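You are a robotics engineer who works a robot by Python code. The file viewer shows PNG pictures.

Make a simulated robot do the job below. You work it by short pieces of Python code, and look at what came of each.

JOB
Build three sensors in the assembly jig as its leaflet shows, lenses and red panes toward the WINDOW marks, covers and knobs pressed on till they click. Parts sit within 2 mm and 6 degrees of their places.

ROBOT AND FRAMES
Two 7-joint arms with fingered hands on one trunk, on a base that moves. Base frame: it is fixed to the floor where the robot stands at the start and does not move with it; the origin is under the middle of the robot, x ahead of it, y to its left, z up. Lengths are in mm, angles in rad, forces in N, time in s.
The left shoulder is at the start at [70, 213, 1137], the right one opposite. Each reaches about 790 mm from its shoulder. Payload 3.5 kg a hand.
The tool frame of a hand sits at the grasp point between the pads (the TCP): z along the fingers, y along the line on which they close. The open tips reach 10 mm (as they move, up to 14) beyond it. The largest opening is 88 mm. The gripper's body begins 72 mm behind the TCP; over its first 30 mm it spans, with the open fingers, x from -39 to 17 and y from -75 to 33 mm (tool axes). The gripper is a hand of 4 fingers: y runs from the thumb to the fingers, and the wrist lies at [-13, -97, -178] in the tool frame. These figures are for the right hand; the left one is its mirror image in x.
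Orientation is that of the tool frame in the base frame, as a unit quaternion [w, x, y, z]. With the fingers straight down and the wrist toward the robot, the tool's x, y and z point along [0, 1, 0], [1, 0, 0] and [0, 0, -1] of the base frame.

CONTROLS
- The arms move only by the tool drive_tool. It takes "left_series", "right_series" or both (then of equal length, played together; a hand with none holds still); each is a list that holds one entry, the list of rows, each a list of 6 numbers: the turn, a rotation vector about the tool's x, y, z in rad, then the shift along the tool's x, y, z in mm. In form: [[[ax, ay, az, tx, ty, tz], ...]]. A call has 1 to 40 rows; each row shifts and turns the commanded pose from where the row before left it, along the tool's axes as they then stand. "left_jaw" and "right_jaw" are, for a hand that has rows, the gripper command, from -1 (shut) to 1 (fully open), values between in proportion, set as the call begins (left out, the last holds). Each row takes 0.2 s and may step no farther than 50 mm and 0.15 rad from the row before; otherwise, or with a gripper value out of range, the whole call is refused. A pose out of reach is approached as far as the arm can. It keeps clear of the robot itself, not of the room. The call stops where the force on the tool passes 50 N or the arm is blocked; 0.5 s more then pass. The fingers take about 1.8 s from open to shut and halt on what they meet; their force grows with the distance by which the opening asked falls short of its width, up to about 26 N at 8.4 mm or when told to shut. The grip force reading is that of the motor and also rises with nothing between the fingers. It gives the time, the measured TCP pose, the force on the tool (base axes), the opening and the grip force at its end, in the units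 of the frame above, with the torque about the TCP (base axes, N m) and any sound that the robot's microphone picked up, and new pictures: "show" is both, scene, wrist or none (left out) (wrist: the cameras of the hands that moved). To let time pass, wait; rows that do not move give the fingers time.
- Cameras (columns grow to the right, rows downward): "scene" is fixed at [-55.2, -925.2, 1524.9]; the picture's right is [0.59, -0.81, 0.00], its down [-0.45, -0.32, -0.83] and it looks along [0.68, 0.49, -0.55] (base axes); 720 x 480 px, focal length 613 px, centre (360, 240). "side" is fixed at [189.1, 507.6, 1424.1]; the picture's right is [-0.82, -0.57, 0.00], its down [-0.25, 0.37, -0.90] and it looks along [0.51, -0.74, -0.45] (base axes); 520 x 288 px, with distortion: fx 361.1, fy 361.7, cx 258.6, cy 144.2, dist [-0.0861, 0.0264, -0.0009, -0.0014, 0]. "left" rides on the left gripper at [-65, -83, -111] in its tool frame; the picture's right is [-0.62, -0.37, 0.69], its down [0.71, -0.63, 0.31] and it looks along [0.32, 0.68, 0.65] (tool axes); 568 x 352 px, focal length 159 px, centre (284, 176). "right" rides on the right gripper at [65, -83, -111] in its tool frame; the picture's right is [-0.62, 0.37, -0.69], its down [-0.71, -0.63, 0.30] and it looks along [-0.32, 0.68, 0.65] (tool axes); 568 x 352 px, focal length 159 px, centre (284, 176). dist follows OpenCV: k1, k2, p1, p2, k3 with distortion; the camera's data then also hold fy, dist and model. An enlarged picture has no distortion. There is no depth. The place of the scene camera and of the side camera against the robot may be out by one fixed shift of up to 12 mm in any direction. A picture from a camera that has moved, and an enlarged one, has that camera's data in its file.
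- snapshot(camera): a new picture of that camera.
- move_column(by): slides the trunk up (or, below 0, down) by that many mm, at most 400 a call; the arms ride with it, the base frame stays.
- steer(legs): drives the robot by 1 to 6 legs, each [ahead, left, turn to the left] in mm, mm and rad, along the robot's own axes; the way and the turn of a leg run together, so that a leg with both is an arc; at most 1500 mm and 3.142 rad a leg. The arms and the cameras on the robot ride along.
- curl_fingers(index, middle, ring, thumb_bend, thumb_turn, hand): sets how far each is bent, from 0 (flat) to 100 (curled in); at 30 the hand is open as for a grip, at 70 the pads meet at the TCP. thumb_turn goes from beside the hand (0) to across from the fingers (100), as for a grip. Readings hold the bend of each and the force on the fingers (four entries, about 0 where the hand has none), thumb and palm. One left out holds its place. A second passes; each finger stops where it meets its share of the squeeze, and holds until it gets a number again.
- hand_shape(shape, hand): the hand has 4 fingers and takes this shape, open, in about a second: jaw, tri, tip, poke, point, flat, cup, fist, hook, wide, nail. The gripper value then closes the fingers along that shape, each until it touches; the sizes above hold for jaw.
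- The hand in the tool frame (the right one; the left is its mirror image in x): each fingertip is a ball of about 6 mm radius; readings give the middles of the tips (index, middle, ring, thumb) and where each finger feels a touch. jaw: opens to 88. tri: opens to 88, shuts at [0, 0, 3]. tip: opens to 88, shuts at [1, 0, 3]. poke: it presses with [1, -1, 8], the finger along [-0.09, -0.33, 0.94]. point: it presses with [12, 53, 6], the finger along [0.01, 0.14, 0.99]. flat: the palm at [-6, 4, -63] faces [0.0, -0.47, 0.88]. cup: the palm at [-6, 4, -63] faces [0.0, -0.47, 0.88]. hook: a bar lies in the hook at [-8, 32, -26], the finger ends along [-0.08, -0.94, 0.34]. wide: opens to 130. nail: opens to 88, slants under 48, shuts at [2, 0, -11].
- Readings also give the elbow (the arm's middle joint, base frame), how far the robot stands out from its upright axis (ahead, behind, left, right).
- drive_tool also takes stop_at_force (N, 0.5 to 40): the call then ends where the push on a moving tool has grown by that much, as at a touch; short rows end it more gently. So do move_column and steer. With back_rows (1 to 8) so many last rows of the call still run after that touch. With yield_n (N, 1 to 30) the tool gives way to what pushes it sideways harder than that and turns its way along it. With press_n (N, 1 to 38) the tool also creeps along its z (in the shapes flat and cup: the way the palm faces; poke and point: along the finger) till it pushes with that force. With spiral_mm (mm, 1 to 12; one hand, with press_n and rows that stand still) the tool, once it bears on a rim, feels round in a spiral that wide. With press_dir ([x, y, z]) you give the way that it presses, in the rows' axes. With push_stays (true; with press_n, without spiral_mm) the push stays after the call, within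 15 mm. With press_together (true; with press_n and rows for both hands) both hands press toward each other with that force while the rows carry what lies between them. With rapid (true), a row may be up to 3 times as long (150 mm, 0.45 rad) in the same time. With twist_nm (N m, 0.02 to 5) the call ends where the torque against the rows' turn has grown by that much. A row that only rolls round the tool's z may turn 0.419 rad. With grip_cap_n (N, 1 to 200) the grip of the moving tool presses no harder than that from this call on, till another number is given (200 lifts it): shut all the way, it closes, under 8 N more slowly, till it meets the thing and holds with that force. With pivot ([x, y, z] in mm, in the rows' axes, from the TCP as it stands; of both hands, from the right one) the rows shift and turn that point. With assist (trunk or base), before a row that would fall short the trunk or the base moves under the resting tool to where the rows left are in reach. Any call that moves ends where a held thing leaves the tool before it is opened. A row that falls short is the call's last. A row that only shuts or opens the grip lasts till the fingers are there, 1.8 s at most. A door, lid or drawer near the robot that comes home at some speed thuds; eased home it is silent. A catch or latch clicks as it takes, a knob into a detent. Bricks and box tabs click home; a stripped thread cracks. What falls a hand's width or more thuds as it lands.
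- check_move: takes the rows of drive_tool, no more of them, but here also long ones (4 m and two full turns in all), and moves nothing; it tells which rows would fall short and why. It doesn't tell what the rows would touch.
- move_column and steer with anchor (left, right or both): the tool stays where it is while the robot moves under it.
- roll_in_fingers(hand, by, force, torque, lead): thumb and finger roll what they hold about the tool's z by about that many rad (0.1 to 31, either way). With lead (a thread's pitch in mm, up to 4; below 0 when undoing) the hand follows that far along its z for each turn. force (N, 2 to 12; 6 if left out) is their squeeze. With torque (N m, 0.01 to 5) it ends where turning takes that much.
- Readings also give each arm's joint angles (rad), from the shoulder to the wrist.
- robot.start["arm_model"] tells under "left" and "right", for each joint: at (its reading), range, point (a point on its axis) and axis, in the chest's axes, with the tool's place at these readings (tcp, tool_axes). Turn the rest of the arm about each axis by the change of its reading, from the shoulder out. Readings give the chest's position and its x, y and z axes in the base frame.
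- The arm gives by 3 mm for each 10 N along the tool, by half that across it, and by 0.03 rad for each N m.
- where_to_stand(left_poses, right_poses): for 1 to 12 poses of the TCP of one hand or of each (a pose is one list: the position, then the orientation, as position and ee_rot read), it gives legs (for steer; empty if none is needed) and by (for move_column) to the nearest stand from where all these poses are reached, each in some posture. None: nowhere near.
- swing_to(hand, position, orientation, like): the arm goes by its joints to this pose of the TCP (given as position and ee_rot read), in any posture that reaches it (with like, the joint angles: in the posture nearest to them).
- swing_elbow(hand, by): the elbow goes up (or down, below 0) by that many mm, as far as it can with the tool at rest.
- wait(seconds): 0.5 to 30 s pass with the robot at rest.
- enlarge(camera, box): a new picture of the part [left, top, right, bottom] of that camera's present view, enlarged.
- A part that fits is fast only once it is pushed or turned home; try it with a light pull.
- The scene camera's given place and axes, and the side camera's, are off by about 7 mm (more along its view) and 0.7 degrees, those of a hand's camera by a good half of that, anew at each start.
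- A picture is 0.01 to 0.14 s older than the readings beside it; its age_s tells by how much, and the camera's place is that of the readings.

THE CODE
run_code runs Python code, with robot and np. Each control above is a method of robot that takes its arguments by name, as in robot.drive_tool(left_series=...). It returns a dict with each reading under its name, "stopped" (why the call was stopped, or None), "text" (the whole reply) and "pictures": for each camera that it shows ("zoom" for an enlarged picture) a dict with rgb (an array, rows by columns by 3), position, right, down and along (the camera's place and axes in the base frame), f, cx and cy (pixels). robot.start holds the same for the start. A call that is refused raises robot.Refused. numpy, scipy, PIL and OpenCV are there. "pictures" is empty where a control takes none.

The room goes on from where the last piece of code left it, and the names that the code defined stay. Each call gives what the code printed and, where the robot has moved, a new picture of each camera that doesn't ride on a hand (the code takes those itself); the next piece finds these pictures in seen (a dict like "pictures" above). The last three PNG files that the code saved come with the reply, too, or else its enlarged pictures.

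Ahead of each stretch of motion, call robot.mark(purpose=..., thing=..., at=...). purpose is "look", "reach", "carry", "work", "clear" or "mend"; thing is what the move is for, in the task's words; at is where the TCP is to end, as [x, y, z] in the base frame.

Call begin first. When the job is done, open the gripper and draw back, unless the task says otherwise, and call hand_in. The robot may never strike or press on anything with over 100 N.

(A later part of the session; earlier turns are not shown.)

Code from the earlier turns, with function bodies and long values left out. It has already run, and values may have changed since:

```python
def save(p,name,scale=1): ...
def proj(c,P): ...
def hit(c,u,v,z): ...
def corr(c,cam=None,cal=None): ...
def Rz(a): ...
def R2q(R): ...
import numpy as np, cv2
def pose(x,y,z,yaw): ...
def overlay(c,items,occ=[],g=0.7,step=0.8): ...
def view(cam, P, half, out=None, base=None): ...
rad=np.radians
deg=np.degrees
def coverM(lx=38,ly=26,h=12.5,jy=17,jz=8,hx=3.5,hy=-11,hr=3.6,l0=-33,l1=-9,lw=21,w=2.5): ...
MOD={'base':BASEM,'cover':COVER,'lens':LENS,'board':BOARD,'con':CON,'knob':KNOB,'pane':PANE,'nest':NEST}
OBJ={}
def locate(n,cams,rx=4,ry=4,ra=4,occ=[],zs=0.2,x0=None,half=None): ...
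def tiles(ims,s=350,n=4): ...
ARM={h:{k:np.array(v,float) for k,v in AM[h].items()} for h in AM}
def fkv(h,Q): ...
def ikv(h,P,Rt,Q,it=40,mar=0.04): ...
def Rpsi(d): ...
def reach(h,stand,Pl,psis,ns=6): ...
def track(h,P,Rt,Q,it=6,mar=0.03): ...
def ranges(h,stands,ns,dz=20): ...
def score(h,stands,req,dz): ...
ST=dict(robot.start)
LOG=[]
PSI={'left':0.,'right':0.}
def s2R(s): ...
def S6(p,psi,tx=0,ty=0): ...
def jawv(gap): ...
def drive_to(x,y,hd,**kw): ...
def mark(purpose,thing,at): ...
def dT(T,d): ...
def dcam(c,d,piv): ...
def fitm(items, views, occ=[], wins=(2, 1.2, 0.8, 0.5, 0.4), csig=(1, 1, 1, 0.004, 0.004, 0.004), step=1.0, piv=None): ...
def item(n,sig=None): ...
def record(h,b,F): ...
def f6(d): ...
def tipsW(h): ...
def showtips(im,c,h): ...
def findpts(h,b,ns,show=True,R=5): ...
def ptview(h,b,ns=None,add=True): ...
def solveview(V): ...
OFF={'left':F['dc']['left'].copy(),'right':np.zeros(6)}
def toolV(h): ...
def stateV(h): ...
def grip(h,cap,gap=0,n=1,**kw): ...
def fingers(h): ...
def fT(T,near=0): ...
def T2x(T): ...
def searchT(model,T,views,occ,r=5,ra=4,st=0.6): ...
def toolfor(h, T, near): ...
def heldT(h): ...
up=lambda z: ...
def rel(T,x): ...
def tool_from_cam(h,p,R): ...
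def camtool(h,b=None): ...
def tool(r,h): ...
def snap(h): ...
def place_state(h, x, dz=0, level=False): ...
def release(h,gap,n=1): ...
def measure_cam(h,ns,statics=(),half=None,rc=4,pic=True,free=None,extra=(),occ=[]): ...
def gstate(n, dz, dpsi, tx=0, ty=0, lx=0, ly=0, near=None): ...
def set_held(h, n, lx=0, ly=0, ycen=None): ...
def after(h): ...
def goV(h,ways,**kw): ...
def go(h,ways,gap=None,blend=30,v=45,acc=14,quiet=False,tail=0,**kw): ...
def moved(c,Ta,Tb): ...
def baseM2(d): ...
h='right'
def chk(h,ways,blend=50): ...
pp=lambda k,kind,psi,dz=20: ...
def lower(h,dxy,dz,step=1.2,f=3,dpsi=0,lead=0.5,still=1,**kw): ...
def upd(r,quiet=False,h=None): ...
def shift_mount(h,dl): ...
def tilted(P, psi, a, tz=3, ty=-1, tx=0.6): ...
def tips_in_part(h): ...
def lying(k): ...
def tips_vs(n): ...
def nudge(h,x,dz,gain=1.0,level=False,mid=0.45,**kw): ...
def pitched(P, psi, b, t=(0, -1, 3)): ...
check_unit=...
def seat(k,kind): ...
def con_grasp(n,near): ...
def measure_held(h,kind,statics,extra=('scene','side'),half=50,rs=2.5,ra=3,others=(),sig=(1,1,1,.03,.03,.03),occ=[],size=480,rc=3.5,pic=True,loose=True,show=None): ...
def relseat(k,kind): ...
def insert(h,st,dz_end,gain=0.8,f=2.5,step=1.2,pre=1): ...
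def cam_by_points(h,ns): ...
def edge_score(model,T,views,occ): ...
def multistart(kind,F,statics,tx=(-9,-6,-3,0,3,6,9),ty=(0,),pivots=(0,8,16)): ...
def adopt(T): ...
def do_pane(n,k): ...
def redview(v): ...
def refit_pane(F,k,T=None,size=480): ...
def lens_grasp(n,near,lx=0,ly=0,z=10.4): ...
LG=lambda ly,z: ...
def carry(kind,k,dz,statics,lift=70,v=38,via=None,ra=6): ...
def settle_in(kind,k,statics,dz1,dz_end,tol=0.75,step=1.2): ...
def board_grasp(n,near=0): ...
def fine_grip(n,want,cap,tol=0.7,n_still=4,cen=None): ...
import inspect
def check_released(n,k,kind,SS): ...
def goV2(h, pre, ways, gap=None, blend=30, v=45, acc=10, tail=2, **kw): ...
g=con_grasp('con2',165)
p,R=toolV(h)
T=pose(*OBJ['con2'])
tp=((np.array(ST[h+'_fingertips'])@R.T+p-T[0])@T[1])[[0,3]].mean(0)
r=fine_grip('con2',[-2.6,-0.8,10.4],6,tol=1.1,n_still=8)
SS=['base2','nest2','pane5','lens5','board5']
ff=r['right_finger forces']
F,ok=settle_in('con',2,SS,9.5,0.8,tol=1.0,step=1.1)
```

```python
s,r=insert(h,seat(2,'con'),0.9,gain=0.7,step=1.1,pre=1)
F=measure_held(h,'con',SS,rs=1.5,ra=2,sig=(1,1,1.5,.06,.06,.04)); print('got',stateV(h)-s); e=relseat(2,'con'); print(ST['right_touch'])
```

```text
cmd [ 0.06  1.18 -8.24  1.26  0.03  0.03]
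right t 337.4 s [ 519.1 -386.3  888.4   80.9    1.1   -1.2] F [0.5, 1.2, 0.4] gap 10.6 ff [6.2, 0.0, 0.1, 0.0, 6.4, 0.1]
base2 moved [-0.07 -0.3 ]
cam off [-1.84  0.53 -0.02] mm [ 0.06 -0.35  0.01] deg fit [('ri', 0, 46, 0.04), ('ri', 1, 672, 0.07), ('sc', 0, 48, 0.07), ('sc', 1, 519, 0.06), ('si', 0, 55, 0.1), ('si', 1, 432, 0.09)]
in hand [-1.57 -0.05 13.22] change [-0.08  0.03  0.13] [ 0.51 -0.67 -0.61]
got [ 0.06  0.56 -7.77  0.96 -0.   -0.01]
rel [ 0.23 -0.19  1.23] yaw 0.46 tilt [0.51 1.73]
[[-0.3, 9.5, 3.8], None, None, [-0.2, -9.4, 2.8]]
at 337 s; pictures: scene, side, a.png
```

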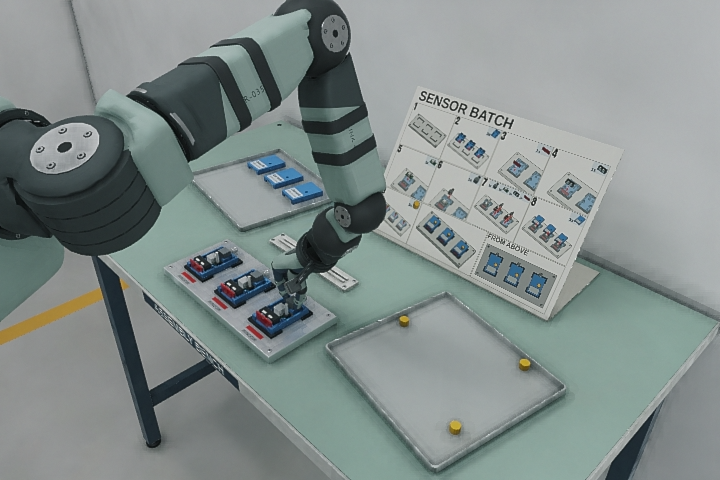

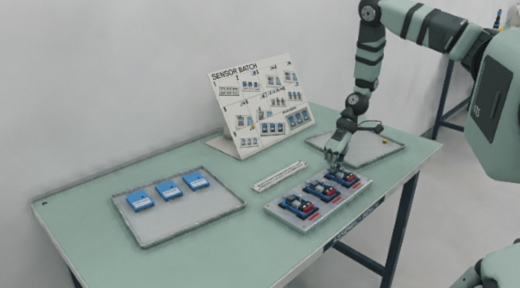

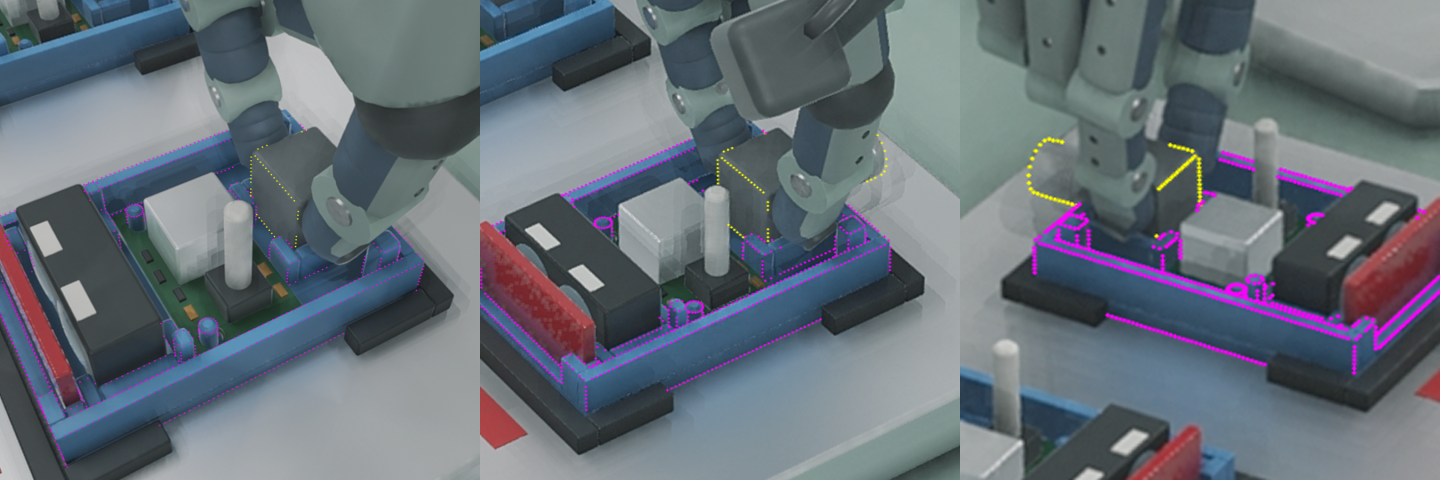

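```python
mark('clear','connector',stateV(h)+up(60))
r=release(h,22.5)
e,ims=check_released('con5',2,'con',SS)
save(tiles(ims,450,3),'a.png')
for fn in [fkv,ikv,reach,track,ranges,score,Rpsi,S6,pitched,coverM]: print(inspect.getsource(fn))
print(robot.start['arm_model']['left'])
print({k:v for k,v in ST.items() if not k.startswith('right') and k!='text' and k!='arm_model'})
```

```text
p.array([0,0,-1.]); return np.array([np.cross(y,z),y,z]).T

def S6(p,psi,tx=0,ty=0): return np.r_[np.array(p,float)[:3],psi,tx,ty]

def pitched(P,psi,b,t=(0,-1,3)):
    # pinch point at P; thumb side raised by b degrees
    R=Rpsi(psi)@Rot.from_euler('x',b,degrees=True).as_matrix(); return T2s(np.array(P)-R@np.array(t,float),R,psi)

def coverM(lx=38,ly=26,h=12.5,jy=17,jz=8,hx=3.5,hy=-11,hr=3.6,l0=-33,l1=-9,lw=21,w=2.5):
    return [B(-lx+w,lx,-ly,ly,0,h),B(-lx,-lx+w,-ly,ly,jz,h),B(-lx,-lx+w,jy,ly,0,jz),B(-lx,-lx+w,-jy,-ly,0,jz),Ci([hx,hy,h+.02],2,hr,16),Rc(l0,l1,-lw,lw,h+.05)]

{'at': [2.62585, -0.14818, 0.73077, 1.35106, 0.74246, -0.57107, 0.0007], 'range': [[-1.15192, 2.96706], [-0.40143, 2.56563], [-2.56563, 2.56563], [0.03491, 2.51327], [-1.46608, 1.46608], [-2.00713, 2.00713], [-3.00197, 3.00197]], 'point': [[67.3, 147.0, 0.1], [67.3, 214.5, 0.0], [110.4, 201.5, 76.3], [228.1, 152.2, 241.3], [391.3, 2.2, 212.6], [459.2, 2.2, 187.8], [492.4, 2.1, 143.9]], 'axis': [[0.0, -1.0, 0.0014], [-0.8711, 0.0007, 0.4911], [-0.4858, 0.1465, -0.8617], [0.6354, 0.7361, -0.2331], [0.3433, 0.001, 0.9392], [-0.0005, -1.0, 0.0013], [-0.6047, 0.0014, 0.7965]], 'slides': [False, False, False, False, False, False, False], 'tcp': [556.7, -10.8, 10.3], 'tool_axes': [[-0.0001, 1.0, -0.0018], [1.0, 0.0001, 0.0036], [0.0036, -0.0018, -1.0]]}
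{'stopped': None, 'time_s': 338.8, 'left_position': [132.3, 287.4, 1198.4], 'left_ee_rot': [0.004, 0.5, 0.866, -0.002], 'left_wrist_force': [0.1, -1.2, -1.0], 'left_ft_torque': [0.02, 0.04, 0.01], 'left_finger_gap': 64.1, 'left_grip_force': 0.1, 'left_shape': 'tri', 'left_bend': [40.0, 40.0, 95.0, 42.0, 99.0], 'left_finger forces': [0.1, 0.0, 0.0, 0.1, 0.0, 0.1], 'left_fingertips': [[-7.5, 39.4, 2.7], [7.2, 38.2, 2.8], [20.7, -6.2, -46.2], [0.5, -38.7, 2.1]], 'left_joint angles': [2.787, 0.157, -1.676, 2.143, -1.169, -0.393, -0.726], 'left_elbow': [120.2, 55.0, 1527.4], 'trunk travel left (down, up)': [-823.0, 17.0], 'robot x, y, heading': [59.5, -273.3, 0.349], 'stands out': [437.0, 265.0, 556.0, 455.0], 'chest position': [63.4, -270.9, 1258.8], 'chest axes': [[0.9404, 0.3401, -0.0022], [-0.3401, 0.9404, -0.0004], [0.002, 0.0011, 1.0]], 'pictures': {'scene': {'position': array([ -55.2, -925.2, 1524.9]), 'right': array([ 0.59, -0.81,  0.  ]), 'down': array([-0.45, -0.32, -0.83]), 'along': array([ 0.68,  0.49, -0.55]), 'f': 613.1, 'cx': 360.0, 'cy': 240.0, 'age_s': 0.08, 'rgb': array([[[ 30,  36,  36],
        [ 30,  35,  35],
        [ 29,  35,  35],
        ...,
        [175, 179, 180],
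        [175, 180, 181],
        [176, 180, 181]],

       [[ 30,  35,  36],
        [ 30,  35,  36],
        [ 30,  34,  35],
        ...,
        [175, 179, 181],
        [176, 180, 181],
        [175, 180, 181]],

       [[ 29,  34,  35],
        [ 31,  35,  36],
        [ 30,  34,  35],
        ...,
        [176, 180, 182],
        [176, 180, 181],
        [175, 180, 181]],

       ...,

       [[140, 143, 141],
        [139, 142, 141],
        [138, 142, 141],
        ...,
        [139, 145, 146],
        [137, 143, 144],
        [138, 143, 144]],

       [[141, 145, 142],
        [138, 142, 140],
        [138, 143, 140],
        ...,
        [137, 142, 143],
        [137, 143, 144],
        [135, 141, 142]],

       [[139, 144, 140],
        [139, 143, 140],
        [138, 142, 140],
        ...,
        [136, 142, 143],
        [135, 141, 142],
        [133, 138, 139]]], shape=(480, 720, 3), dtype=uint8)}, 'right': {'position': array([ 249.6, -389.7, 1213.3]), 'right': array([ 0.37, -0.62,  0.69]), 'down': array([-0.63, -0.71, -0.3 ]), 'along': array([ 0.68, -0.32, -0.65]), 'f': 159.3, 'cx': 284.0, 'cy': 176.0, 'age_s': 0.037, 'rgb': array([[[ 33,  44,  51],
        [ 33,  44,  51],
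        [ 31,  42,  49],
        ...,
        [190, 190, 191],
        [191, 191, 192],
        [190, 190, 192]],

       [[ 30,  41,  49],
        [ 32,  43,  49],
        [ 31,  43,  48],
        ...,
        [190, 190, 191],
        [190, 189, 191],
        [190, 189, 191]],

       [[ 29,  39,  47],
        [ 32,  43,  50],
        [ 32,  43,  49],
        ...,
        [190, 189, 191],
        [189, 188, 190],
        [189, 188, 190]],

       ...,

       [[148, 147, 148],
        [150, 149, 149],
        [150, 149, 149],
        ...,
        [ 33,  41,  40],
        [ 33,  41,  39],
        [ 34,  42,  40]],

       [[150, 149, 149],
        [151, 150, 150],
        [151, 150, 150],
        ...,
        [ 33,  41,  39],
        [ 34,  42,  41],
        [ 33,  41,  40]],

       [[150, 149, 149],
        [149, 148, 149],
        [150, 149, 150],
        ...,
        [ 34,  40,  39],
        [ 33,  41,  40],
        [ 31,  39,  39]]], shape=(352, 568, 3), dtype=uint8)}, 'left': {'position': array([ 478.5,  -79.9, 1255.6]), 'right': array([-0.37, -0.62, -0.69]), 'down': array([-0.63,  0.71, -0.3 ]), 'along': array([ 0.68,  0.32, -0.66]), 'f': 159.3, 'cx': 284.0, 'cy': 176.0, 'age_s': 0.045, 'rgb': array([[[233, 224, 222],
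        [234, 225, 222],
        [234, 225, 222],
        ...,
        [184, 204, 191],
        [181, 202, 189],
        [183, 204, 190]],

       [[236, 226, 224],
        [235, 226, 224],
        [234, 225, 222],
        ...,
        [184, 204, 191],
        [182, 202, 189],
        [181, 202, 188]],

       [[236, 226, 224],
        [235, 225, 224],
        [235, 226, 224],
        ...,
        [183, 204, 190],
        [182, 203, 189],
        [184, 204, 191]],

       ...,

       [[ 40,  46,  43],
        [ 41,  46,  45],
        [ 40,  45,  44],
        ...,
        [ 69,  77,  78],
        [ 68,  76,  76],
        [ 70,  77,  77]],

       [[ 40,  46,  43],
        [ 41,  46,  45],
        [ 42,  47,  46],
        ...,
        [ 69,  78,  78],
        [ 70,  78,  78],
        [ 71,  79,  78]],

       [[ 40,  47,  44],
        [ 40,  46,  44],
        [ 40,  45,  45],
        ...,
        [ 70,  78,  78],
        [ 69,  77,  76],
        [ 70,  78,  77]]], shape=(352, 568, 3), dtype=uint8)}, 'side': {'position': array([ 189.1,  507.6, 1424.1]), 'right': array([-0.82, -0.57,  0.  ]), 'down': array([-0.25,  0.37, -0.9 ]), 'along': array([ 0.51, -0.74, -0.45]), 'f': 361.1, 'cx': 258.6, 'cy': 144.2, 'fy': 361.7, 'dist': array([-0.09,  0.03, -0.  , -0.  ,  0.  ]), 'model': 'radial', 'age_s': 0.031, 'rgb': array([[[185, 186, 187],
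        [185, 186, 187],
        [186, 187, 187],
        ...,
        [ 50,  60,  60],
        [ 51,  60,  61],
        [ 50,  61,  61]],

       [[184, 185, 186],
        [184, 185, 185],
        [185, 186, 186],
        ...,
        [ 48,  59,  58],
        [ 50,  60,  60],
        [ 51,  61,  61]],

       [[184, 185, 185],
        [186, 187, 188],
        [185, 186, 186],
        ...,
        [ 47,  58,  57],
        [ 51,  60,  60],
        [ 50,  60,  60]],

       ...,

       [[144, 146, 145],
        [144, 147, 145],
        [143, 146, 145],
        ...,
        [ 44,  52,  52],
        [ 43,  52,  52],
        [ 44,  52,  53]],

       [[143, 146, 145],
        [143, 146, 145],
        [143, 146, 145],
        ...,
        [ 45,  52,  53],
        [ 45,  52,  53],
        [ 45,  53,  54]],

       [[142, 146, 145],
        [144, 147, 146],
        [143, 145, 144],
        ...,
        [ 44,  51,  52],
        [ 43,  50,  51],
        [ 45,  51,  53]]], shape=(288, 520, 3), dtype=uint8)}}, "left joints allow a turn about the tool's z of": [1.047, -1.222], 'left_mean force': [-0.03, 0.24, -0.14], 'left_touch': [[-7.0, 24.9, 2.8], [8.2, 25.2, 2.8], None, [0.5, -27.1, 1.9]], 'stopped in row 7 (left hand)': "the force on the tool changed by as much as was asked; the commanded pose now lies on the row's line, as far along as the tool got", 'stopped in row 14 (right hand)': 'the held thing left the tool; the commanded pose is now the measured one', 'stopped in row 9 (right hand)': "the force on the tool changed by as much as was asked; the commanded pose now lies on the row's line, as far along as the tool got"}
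at 339 s; pictures: scene, side, a.png
```

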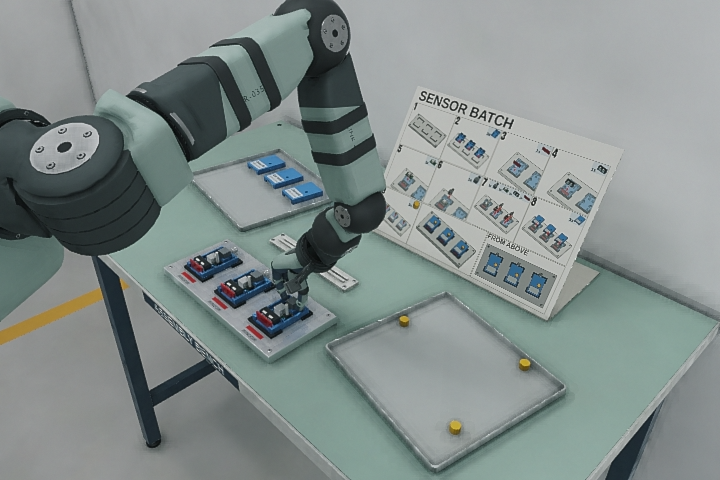

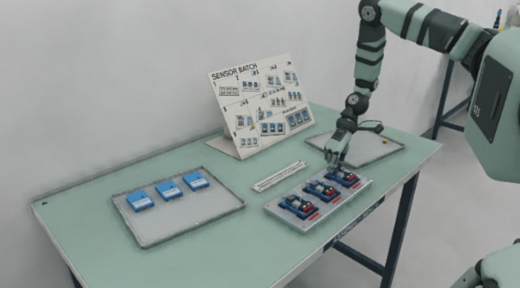

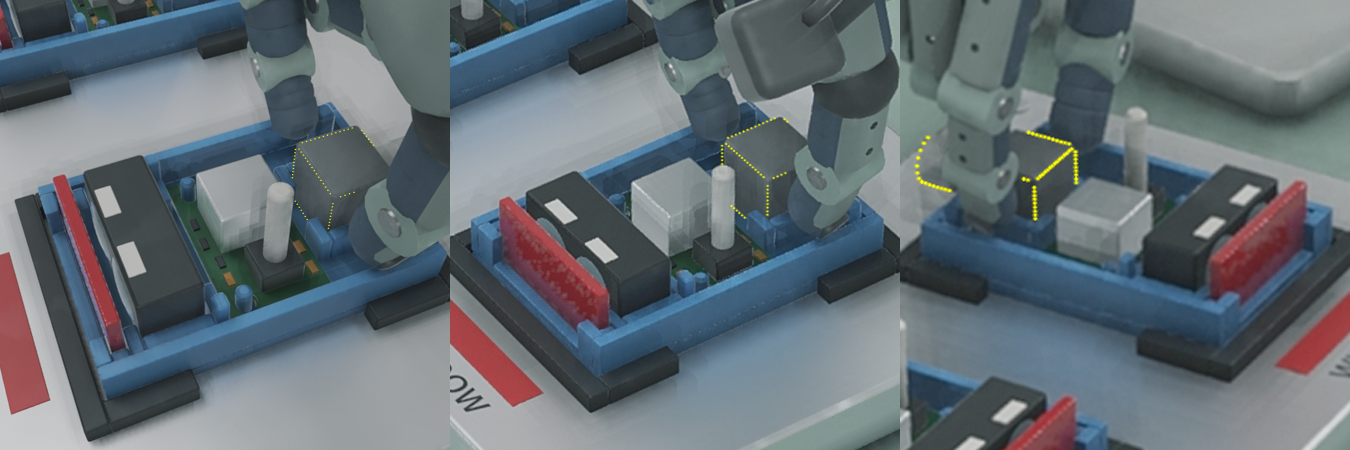

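```python
print(fT(e), ST['right_finger forces'])
save(np.zeros((8,8,3),np.uint8),'a.png')
```

```text
[-0.2  -0.77  0.02] yaw -0.25 tilt [0.37 1.32] [0.0, 0.1, 0.1, 0.1, 1.2, 0.0]
at 339 s; pictures: a.png
```

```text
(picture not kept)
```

```python
import itertools,time
t0=time.time()
reqL=[('cover0',-107.4),('cover1',-109.4),('cover2',-111.4),('nest0',-100.7),('nest2',-100.7)]
st=[(x,y,hd,cz) for x in (170,210,250) for y in (-100,-50,0,50) for hd in (-50,-35,-20,-5) for cz in (1136,1256)]
sc=score('left',st,reqL,25); o=np.argsort(-sc.min(1))
for i in o[:10]: print('L',st[i],sc[i].round())
for i in [j for j in o if st[j][3]==1256][:8]: print('L',st[i],sc[i].round())
reqR=[('cover0',72.6),('cover1',70.6),('cover2',68.6),('nest0',79.3),('nest2',79.3)]
st2=[(x,y,hd,cz) for x in (170,210,250) for y in (-200,-100,0,100) for hd in (0,20,40,60) for cz in (1136,1256)]
sc2=score('right',st2,reqR,25); o=np.argsort(-sc2.min(1))
for i in o[:10]: print('R',st2[i],sc2[i].round())
print(time.time()-t0)
save(np.zeros((8,8,3),np.uint8),'a.png')
```

```text
L (250, 0, -50, 1256) [145. 154. 163. 144.  75.]
L (250, 50, -50, 1256) [146. 155.  73. 147.  70.]
L (210, 50, -50, 1136) [ 65. 158.  61. 150.  79.]
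L (250, 0, -35, 1136) [150. 158.  86. 108.  53.]
L (250, 50, -35, 1136) [66. 59. 46. 91. 42.]
L (250, -50, -35, 1256) [ 39. 153.  71.  56.  58.]
L (250, 0, -35, 1256) [35. 48. 41. 73. 62.]
L (210, 0, -50, 1256) [ 29.  47.  50. 142.  85.]
L (250, 50, -35, 1256) [31. 34. 26. 76. 38.]
L (210, 50, -50, 1256) [ 25.  38.  36. 145.  79.]
L (250, 0, -50, 1256) [145. 154. 163. 144.  75.]
L (250, 50, -50, 1256) [146. 155.  73. 147.  70.]
L (250, -50, -35, 1256) [ 39. 153.  71.  56.  58.]
L (250, 0, -35, 1256) [35. 48. 41. 73. 62.]
L (210, 0, -50, 1256) [ 29.  47.  50. 142.  85.]
L (250, 50, -35, 1256) [31. 34. 26. 76. 38.]
L (210, 50, -50, 1256) [ 25.  38.  36. 145.  79.]
L (210, -50, -50, 1256) [ 23. 146. 150.  18.  96.]
R (170, 100, 20, 1256) [-13.   7.  15.  90.  87.]
R (210, 100, 0, 1256) [-35. -10.   4. 100.  94.]
R (250, 100, 60, 1256) [169. 154.   5.  55. -86.]
R (170, -200, 20, 1136) [-99.  -1.  31. -99. -99.]
R (170, -200, 40, 1136) [  5.  42.  77. -99. -99.]
R (170, -200, 40, 1256) [-15.  22.  52. -99. -99.]
R (170, -200, 60, 1136) [ 36.  76. 185. -99. -99.]
R (170, -200, 0, 1136) [-99. -99. -19. 111. -99.]
R (170, -100, 0, 1136) [-99. -99.  -2.  30. -99.]
R (170, -100, 0, 1256) [-99. -99. -22. 115. 101.]
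8.951017618179321
at 339 s; pictures: a.png
```

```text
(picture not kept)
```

```python
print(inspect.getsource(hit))
bs=corr(robot.snapshot(camera='scene')['pictures']['scene'],'scene'); bd=corr(robot.snapshot(camera='side')['pictures']['side'],'side')
for uv,z in [((93,252),853),((350,478),853),((152,444),0),((282,118),853),((720,315),853)]: print('scene',uv,hit(bs,uv,z))
for uv,z in [((31,202),853),((442,144),853),((300,265),853),((387,283),0)]: print('side',uv,hit(bd,uv,z))
print([ (l.get('robot x, y, heading'),l.get('stands out')) for l in LOG[:1]], robot.start['stands out'])
save(np.vstack([cv2.resize(bd['rgb'],(1040,576))]),'a.png')
print(sorted(set((tuple(np.round(l['robot x, y, heading'],1)),round(l['chest position'][2],-1)) for l in LOG if 'robot x, y, heading' in l)))
```

```text
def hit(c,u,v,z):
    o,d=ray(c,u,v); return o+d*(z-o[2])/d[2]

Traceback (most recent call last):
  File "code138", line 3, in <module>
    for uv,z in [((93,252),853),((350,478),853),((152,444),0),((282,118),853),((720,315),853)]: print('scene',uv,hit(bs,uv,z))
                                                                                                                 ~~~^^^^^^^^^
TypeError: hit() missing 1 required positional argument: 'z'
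at 339 s; pictures: none, as the robot has not moved
```

```python
for uv,z in [((93,252),853),((350,478),853),((152,444),0),((282,118),853),((720,315),853)]: print('scene',uv,hit(bs,*uv,z))
for uv,z in [((31,202),853),((442,144),853),((300,265),853),((387,283),0)]: print('side',uv,hit(bd,*uv,z))
print(robot.start['stands out'])
save(np.vstack([cv2.resize(bd['rgb'],(1040,576))]),'a.png')
print(sorted(set((tuple(np.round(l['robot x, y, heading'],1).tolist()),round(l['chest position'][2],-1)) for l in LOG if 'robot x, y, heading' in l)))
print(min(l['stands out'][0] for l in LOG if 'stands out' in l),min(l['stands out'][1] for l in LOG if 'stands out' in l),min(l['stands out'][2] for l in LOG if 'stands out' in l),min(l['stands out'][3] for l in LOG if 'stands out' in l))
```

```text
scene (93, 252) [438.51  56.61 853.  ]
scene (350, 478) [ 325.49 -643.89  853.  ]
scene (152, 444) [559.31 269.94  -0.  ]
scene (282, 118) [1162.44  212.31  853.  ]
scene (720, 315) [ 946.75 -966.23  853.  ]
side (31, 202) [1157.24  202.16  853.  ]
side (442, 144) [ 284.6  -842.04  853.  ]
side (300, 265) [434.94 -24.59 853.  ]
side (387, 283) [ 371.91 -932.57    0.  ]
[626.0, 265.0, 272.0, 516.0]
[((59.4, -273.3, 0.3), 1260.0), ((59.4, -273.2, 0.3), 1260.0), ((59.5, -273.3, 0.3), 1260.0), ((59.5, -273.2, 0.3), 1140.0), ((168.2, -37.7, -0.4), 1140.0), ((168.3, -37.7, -0.4), 1140.0), ((168.3, -37.6, -0.4), 1140.0)]
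390.0 265.0 271.0 272.0
at 339 s; pictures: a.png
```

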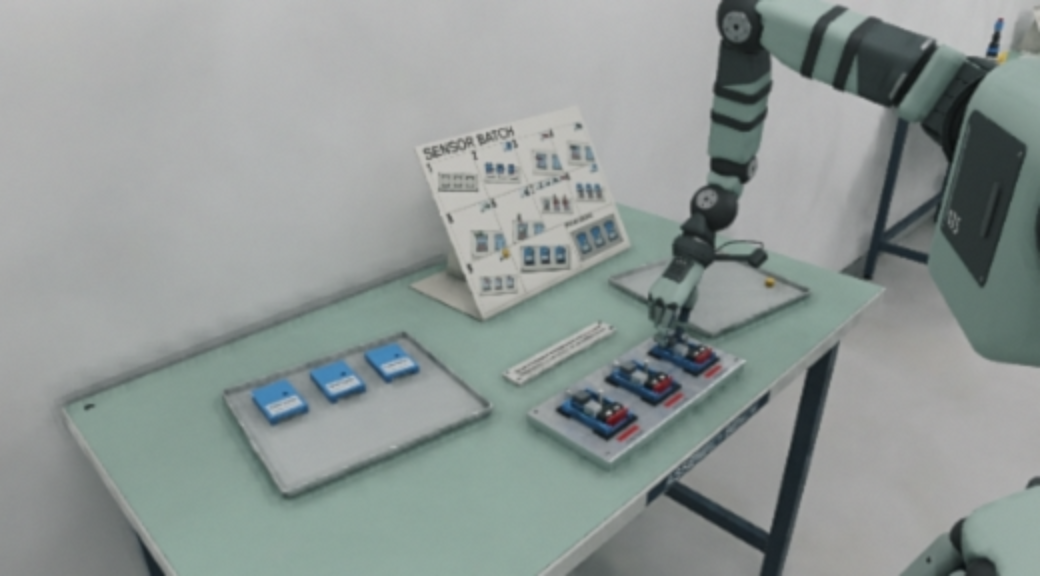

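```python
st=[(x,y,hd,1256) for x in (210,225,240) for y in (-20,0,20) for hd in (-50,-45,-40)]
sa=score('left',st,reqL,10); sb=score('left',st,reqL,110); m=np.minimum(sa,sb); o=np.argsort(-m.min(1))
for i in o[:14]: print(st[i],sa[i].round(),sb[i].round())
def pq(s): return [float(a) for a in s[:3]]+[float(a) for a in R2q(s2R(s))]
poses=[pq(gstate('cover%d'%k,8,-90,0,-2)) for k in range(3)]+[pq(gstate('base%d'%k,20,-90,0,-2)) for k in range(3)]
print(robot.where_to_stand(left_poses=poses)['text'][:600])
s=stateV('right'); bx,by,bh=ST['robot x, y, heading']; PARKR=S6(np.r_[[bx,by,0]+Rz(bh)@[215,-530,1040]],45)
ways=[s+up(70),PARKR]; print(PARKR,chk('right',ways,[35])[:2])
save(np.zeros((8,8,3),np.uint8),'a.png')
```

```text
(240, 20, -40, 1256) [31. 39. 37. 88. 68.] [151. 159.  67. 118.  57.]
(225, 20, -45, 1256) [ 29.  42.  40. 140.  73.] [149. 157.  75. 145.  73.]
(240, 0, -40, 1256) [33. 47. 45. 84. 68.] [148. 157. 165.  24.  63.]
(240, 20, -45, 1256) [ 44.  57.  51. 138.  72.] [149. 152. 166.  22.  67.]
(225, 20, -40, 1256) [ 20.  28.  26. 105.  71.] [ 45.  58.  51. 140.  64.]
(225, 0, -40, 1256) [ 18.  31.  34. 121.  69.] [ 48.  76.  64. 139.  64.]
(210, 0, -45, 1256) [ 16.  29.  32. 137.  80.] [46. 79. 67. 13. 80.]
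(210, 20, -45, 1256) [ 13.  26.  29. 138.  75.] [ 43.  56.  54. 143.  75.]
(210, 20, -50, 1256) [ 21.  39.  38. 143.  84.] [ 61. 154.  88.  12.  84.]
(210, 0, -40, 1256) [  8.  20.  23. 136.  76.] [ 33.  45.  43. 141.  71.]
(225, -20, -40, 1256) [ 21.  34.  37. 132.  70.] [ 56. 154.  87.   8.  70.]
(225, 0, -45, 1256) [ 26.  44.  48. 139.  74.] [146. 154. 163.   6.  74.]
(210, -20, -40, 1256) [  6.  23.  26. 135.  77.] [31. 53. 56. 20. 72.]
(210, 20, -40, 1256) [  5.  18.  15. 128.  69.] [ 30.  43.  40. 137.  66.]
legs: [[375.0, 150.0, 0.0], [0.0, 0.0, -1.047]]
by: 0.0
[ 442.78 -697.83 1040.     45.      0.      0.  ] (12, 'every row is in reach')
at 339 s; pictures: scene, side, a.png
```

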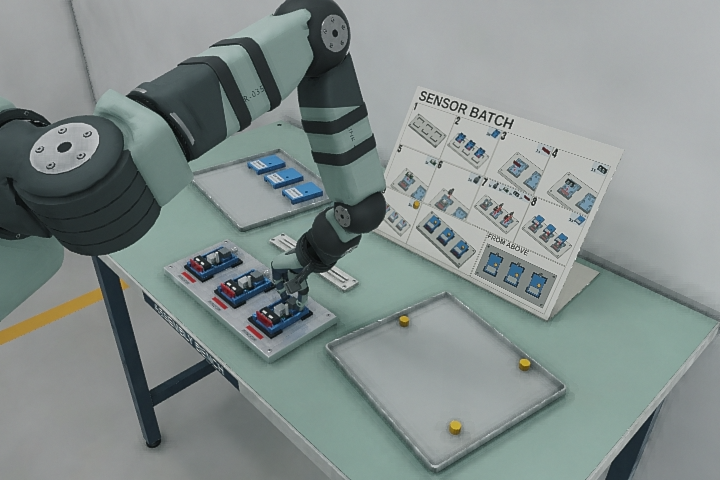

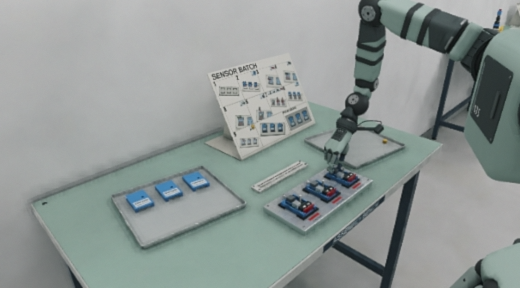

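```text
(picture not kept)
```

```python
st=[(x,y,hd,cz) for x in (195,215,235) for y in (-10,20,50) for hd in (-50,-42,-35) for cz in (1140,1190)]
sa=score('left',st,reqL,10); sb=score('left',st,reqL,100); m=np.minimum(sa,sb); o=np.argsort(-m.min(1))
def wristd(s,n,psi,dz=12):
    sh=np.array([s[0],s[1],s[3]])+Rz(rad(s[2]))@[70,213,0]; w=OBJ[n][:3]+[0,0,dz]+Rpsi(psi)@[13,-97,-178]; return round(np.linalg.norm(w-sh))
for i in o[:16]: print(st[i],sa[i].round(),sb[i].round(),[wristd(st[i],n,p) for n,p in reqL])
m_=ARM['left']['point']; print(np.linalg.norm(m_[3]-m_[1]),np.linalg.norm(m_[5]-m_[3]))
print([wristd((168,-38,-25,1137),n,p) for n,p in reqL])
save(np.zeros((8,8,3),np.uint8),'a.png')
```

```text
(235, 50, -42, 1140) [ 78.  76.  54. 122.  57.] [153. 161.  64. 137.  57.] [521, 511, 514, 296, 466]
(235, 20, -35, 1140) [ 47.  55.  47. 104.  54.] [ 57.  65.  52. 129.  54.] [535, 523, 525, 297, 462]
(235, 50, -42, 1190) [ 48.  56.  44. 107.  62.] [153. 161.  59. 132.  57.] [532, 522, 525, 313, 477]
(215, 50, -42, 1140) [ 38.  45.  38. 140.  64.] [ 48.  55.  48. 145.  64.] [541, 530, 532, 305, 470]
(235, 50, -35, 1140) [40. 43. 35. 93. 44.] [ 45.  48.  40. 113.  44.] [538, 531, 537, 322, 491]
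(195, 50, -50, 1140) [ 35.  47.  45. 148.  81.] [ 45.  57.  50. 153.  81.] [546, 530, 527, 286, 445]
(235, 20, -35, 1190) [32. 40. 37. 89. 54.] [ 52.  60.  52. 114.  54.] [546, 534, 536, 314, 474]
(215, 20, -42, 1190) [ 29.  42.  40. 138.  70.] [ 49.  67.  55. 143.  70.] [550, 534, 532, 299, 453]
(215, 50, -42, 1190) [ 28.  35.  33. 125.  64.] [ 43.  50.  43. 145.  64.] [552, 541, 543, 322, 481]
(215, 20, -35, 1140) [ 27.  34.  31. 117.  56.] [ 32.  39.  36. 137.  56.] [555, 542, 543, 307, 467]
(235, 50, -35, 1190) [30. 33. 25. 88. 46.] [ 45.  48.  40. 103.  44.] [549, 542, 548, 338, 502]
(195, 50, -50, 1190) [ 25.  37.  35. 148.  81.] [ 40.  52.  50. 153.  81.] [556, 541, 538, 304, 457]
(215, -10, -35, 1140) [ 28.  41.  38. 136.  62.] [33. 51. 48. 24. 67.] [554, 537, 533, 284, 439]
(215, 50, -50, 1190) [ 45.  58.  51. 146.  78.] [150. 158.  76.  24.  78.] [537, 522, 520, 294, 452]
(195, 20, -42, 1140) [ 24.  36.  34. 140.  72.] [ 29.  41.  39. 150.  77.] [559, 543, 539, 292, 447]
(195, 50, -42, 1140) [ 22.  29.  27. 142.  66.] [ 27.  34.  32. 147.  66.] [561, 549, 550, 315, 475]
296.5866146676212 280.65897455809244
[626, 608, 601, 332, 466]
at 339 s; pictures: a.png
```

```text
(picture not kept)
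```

```python
s=stateV('right'); mark('clear','connector',PARKR)
dy=np.r_[Rz(OBJ['base2'][3])@[0,0.6,0],0,0,0]
r=goV2('right',[s+dy+up(2)],[s+dy+up(70),PARKR],blend=[35],acc=10,tail=0,gap=26)
print(r['stands out'],r['right_elbow'])
for k,pic in zip(range(3),['a.png','b.png','c.png']):
    check_unit(k,[n+str(k+3) for n in ('pane','lens','board','con')],pic=pic)
```

```text
right t 342.5 s [ 446.7 -698.9 1038.7   45.2    0.1    0. ] F [-0.6, 0.1, -0.2] gap 25.2 ff [0.1, 0.1, 0.1, 0.0, 0.0, 0.1]
[317.0, 265.0, 554.0, 641.0] [354.5, -631.2, 1432.2]
base0 [-0.41  0.46  0.26] yaw 0.03 tilt [0.01 0.  ]
pane3 [ 0.21 -0.1  -0.06] yaw -0.12 tilt [-0.87  0.45]
lens3 [-0.15 -0.35 -0.17] yaw -0.34 tilt [ 0.62 -0.09]
board3 [-0.   -0.16  0.19] yaw -0.38 tilt [0.33 0.11]
con3 [-0.72  0.15  0.14] yaw 0.40 tilt [ 0.75 -0.55]
base1 [-0.11  0.54  0.24] yaw 0.04 tilt [ 0. -0.]
pane4 [ 0.32  0.5  -0.19] yaw -0.60 tilt [-0.56  1.22]
lens4 [-0.35  0.11 -0.13] yaw -1.01 tilt [ 0.29 -0.02]
board4 [0.1  0.34 0.22] yaw -0.09 tilt [ 0.39 -0.2 ]
con4 [-0.72  0.23  0.15] yaw -0.02 tilt [ 0.78 -0.5 ]
base2 [ 0.57 -0.54  0.3 ] yaw -0.00 tilt [ 0.   -0.01]
pane5 [ 0.36 -0.11 -0.58] yaw -0.58 tilt [-0.49  0.41]
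lens5 [-0.58  0.03 -0.15] yaw -0.13 tilt [ 0.38 -0.01]
board5 [ 0.13 -0.4   0.18] yaw 0.05 tilt [ 0.23 -0.26]
con5 [-0.43  0.01  0.12] yaw 0.05 tilt [ 0.76 -0.45]
at 343 s; pictures: scene, side, a.png, b.png, c.png
```

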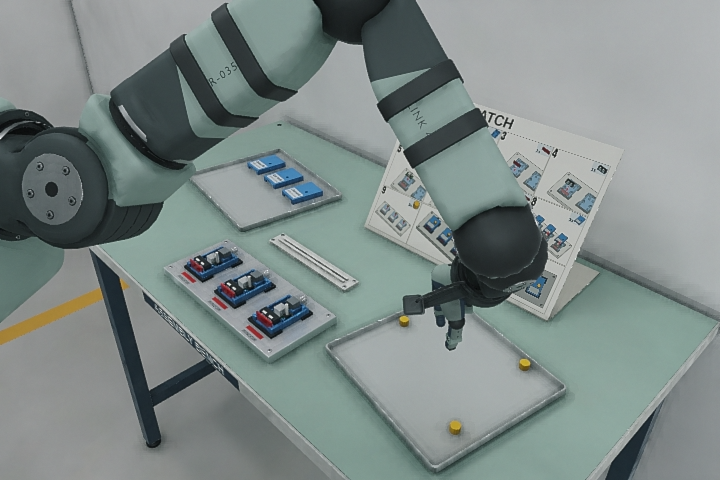

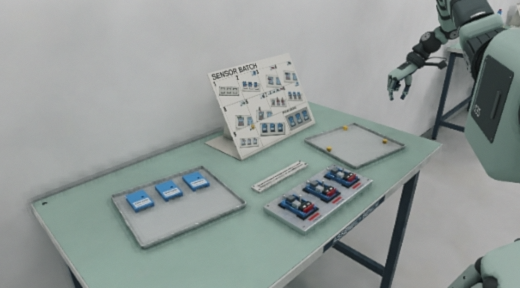

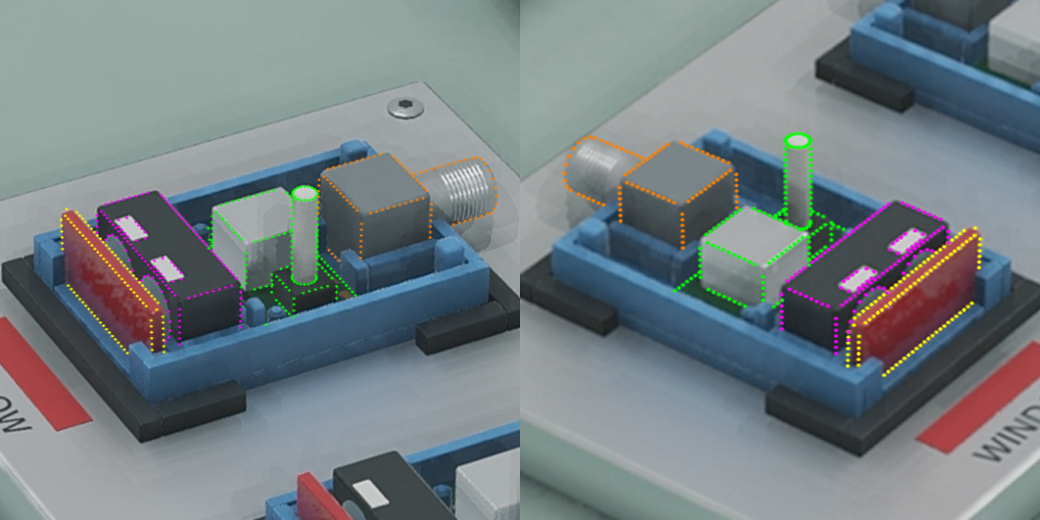

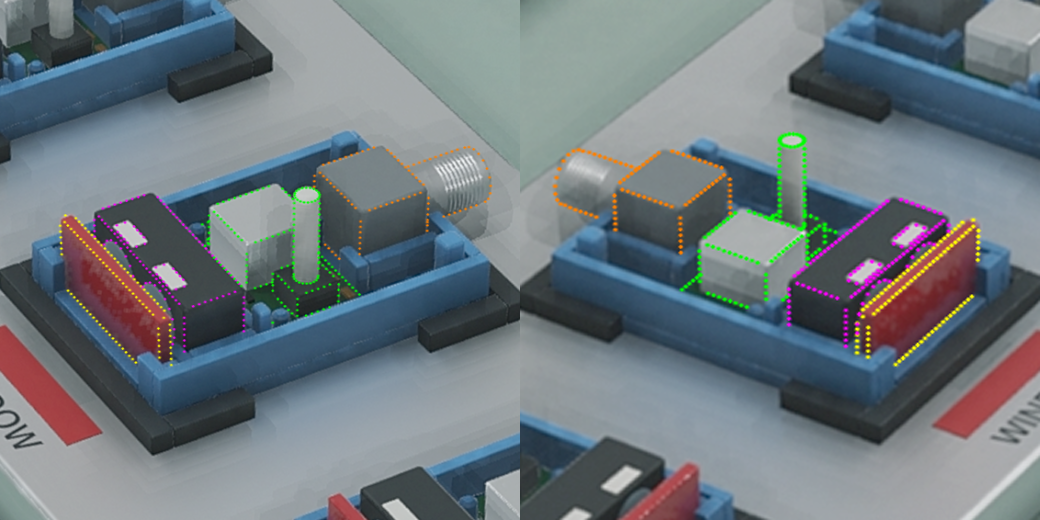

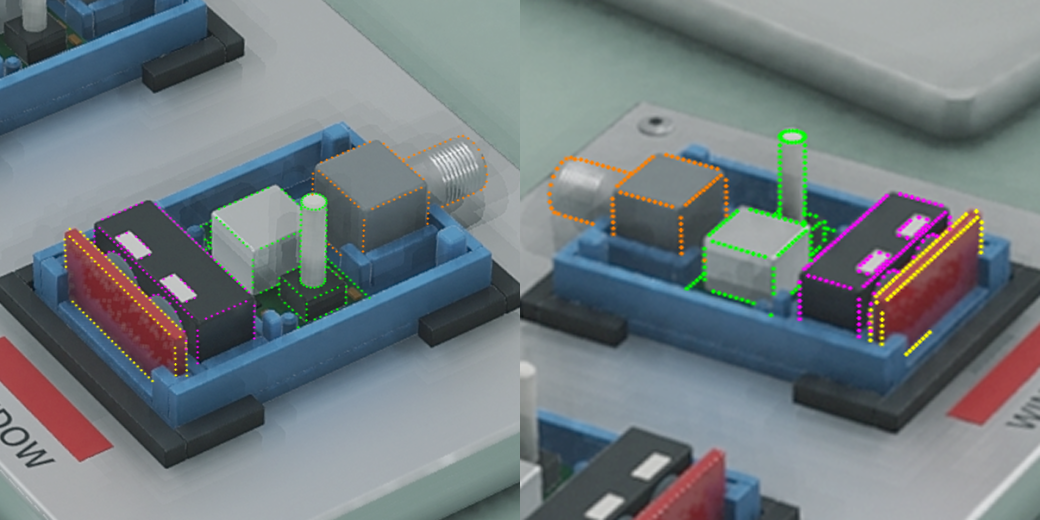

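```python
ims=[]
for k in range(3):
    n='cover%d'%k; x,i,vs=locate(n,['scene','side']); print(n,x,deg(x[3]),i,x-OBJ[n]); OBJ[n]=x
    ims+=[overlay(v,[(MOD['cover'],pose(*x))],[],step=2.0) for v in vs]
save(tiles([ims[j] for j in (0,2,4,1,3,5)],480,3),'a.png')
print(MOD['cover'])
g=gstate('cover0',8,-90,0,-2)
mark('reach','cover',g)
r=drive_to(225,25,-43)
print(r['stopped'],r['stands out'])
```

```text
cover0 [899.26  27.86 857.87  -0.3 ] -17.368397346624587 [('scene', 565, 0.06), ('side', 570, 0.07)] [0.05 0.01 0.04 0.  ]
cover1 [871.01 -52.31 857.81  -0.34] -19.407920843533656 [('scene', 567, 0.05), ('side', 571, 0.08)] [-0.03 -0.03  0.05  0.  ]
cover2 [ 842.71 -132.47  857.73   -0.37] -21.403000594151216 [('scene', 566, 0.04), ('side', 570, 0.06)] [-0.04 -0.01  0.   -0.  ]
[('box', array([-35.37, -25.89,   0.  ]), array([37.87, 25.89, 12.53]), True), ('box', array([-37.87, -25.89,   6.76]), array([-35.37,  25.89,  12.53]), True), ('box', array([-37.87,  17.08,   0.  ]), array([-35.37,  25.89,   6.76]), True), ('box', array([-37.87, -25.89,   0.  ]), array([-35.37, -17.08,   6.76]), True), ('circ', array([[  7.7 , -10.99,  12.55],
       [  7.43,  -9.65,  12.55],
       [  6.67,  -8.51,  12.55],
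       [  5.53,  -7.75,  12.55],
       [  4.19,  -7.48,  12.55],
       [  2.85,  -7.75,  12.55],
       [  1.71,  -8.51,  12.55],
       [  0.95,  -9.65,  12.55],
       [  0.68, -10.99,  12.55],
       [  0.95, -12.33,  12.55],
       [  1.71, -13.47,  12.55],
       [  2.85, -14.23,  12.55],
       [  4.19, -14.5 ,  12.55],
       [  5.53, -14.23,  12.55],
       [  6.67, -13.47,  12.55],
       [  7.43, -12.33,  12.55]])), ('poly', array([[-32.68, -21.1 ,  12.58],
       [ -8.27, -21.1 ,  12.58],
       [ -8.27,  21.1 ,  12.58],
       [-32.68,  21.1 ,  12.58]]))]
left t 345.9 s [ 754.   219.4 1202.   -32.6   -0.3   -0. ] F [-0.2, 0.4, 0.1] gap 64.1 ff [0.1, 0.1, 0.1, 0.1, 0.0, 0.1]
right t 345.9 s [  23.8 -513.  1037.8  -17.5    0.1   -0.2] F [-0.4, 0.1, -0.1] gap 25.2 ff [0.0, 0.0, 0.0, 0.1, 0.0, 0.1]
[224.4, 26.9, -0.746] [224.2, 24.6, 1258.6]
None [316.0, 265.0, 553.0, 642.0]
at 346 s; pictures: scene, side, a.png
```

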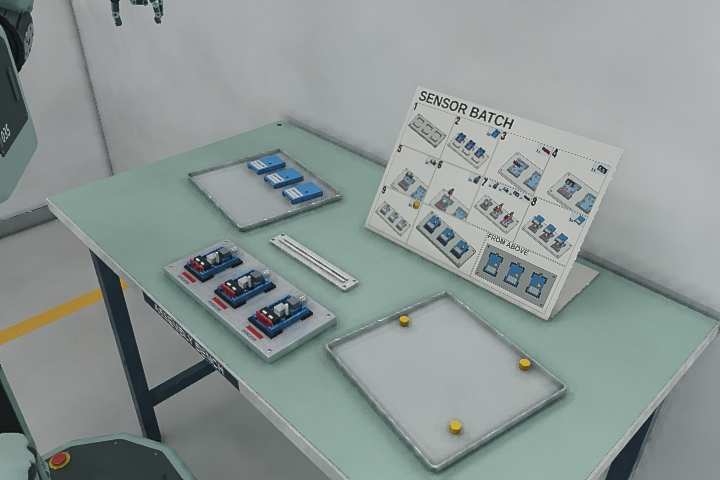

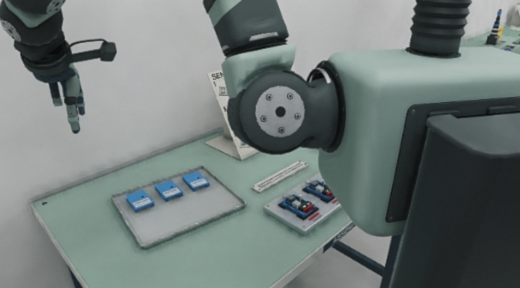

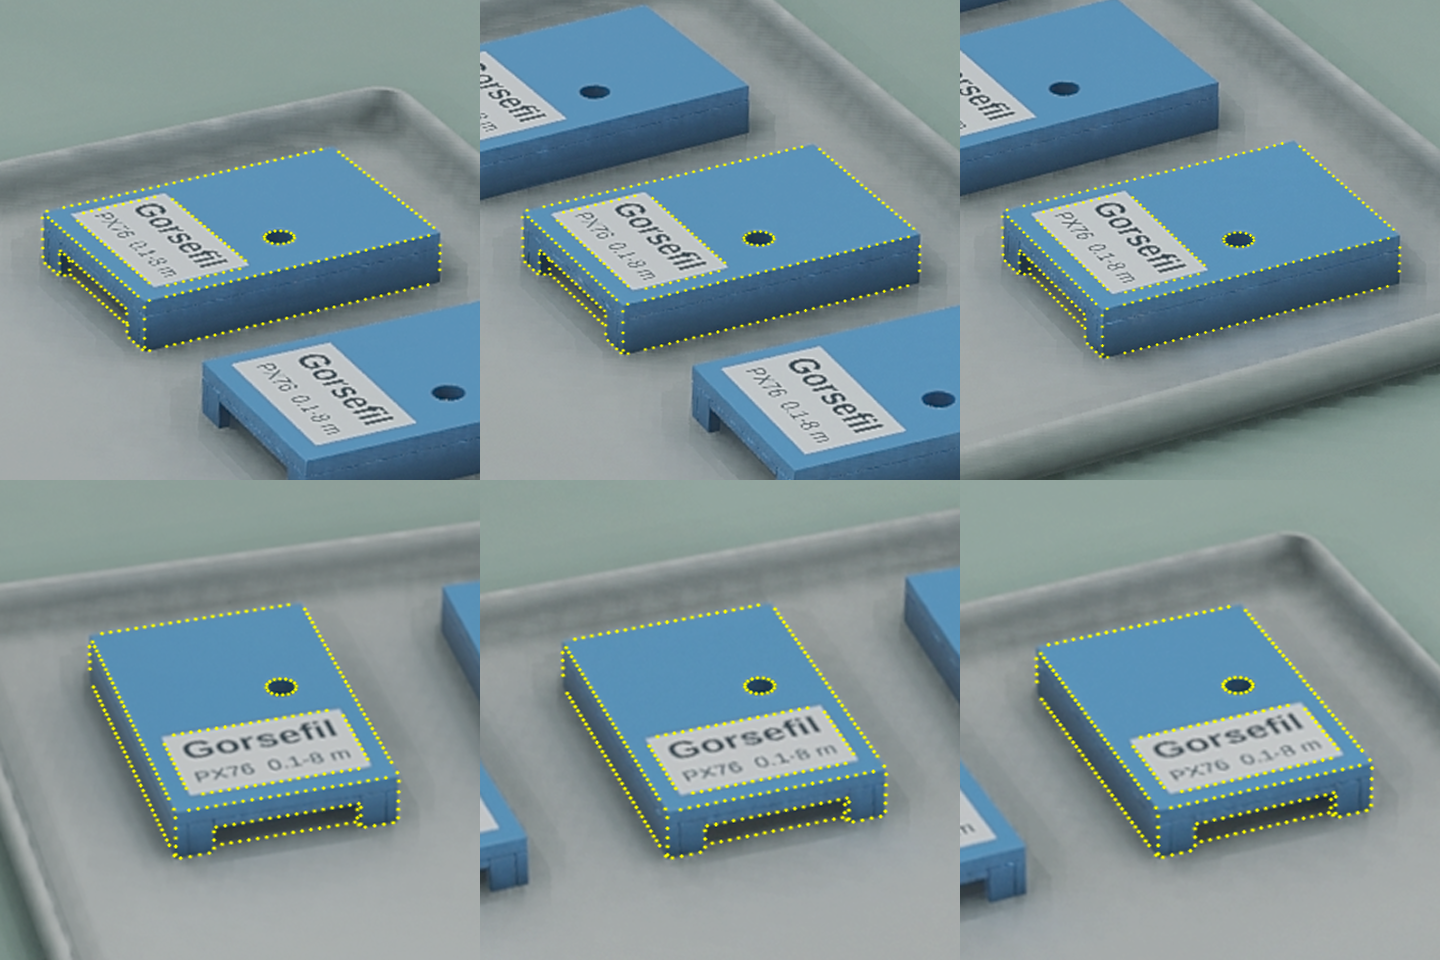

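```python
h='left'; print(stateV(h),PSI,OFF[h])
s=stateV(h)
for k in range(3):
    g=gstate('cover%d'%k,9,-90,0,-2,near=-100); t=gstate('base%d'%k,21.3,-90,0,-3,near=-100)
    print(k,g,t,chk(h,[g+up(60),g],[30])[:2],chk(h,[g+up(60),g,g+up(80),t+up(60),t],[5,1,30,30])[:2])
ims=[]
for n,sg in (('cover0',1),('cover2',-1)):
  for c in ('scene','side'):
    v=view(c,OBJ[n][:3]+[0,0,8],75); im=v['rgb'].copy(); T=pose(*OBJ[n])
    for y,col in [(40,(0,255,0)),(45,(255,255,0)),(50,(255,0,0)),(55,(0,0,255))]:
        P=np.array([T[0]+T[1]@[x,sg*y,10] for x in np.arange(-20,21,4)]); 
        for u in proj(v,P): cv2.circle(im,(int(u[0]),int(u[1])),1,col,-1)
    ims.append(im)
save(tiles(ims,550,2),'a.png')
```

```text
[ 751.63  218.08 1202.43  -32.7    -0.15   -0.05] {'left': np.float64(-32.59691233531659), 'right': np.float64(-17.529629659483657)} [-2.4 -1.3  0.4  0.   0.  -0. ]
0 [ 898.67   25.95  866.87 -107.37    0.      0.  ] [ 528.66 -186.59  891.17 -100.66    0.      0.  ] (14, 'every row is in reach') (26, 'every row is in reach')
1 [ 870.34  -54.19  866.81 -109.41    0.      0.  ] [ 510.4  -284.82  891.13 -100.64    0.      0.  ] (14, 'every row is in reach') (26, 'every row is in reach')
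2 [ 841.98 -134.33  866.73 -111.4     0.      0.  ] [ 492.21 -384.23  891.21 -100.7     0.      0.  ] (15, 'every row is in reach') (27, 'every row is in reach')
at 346 s; pictures: scene, side, a.png
```

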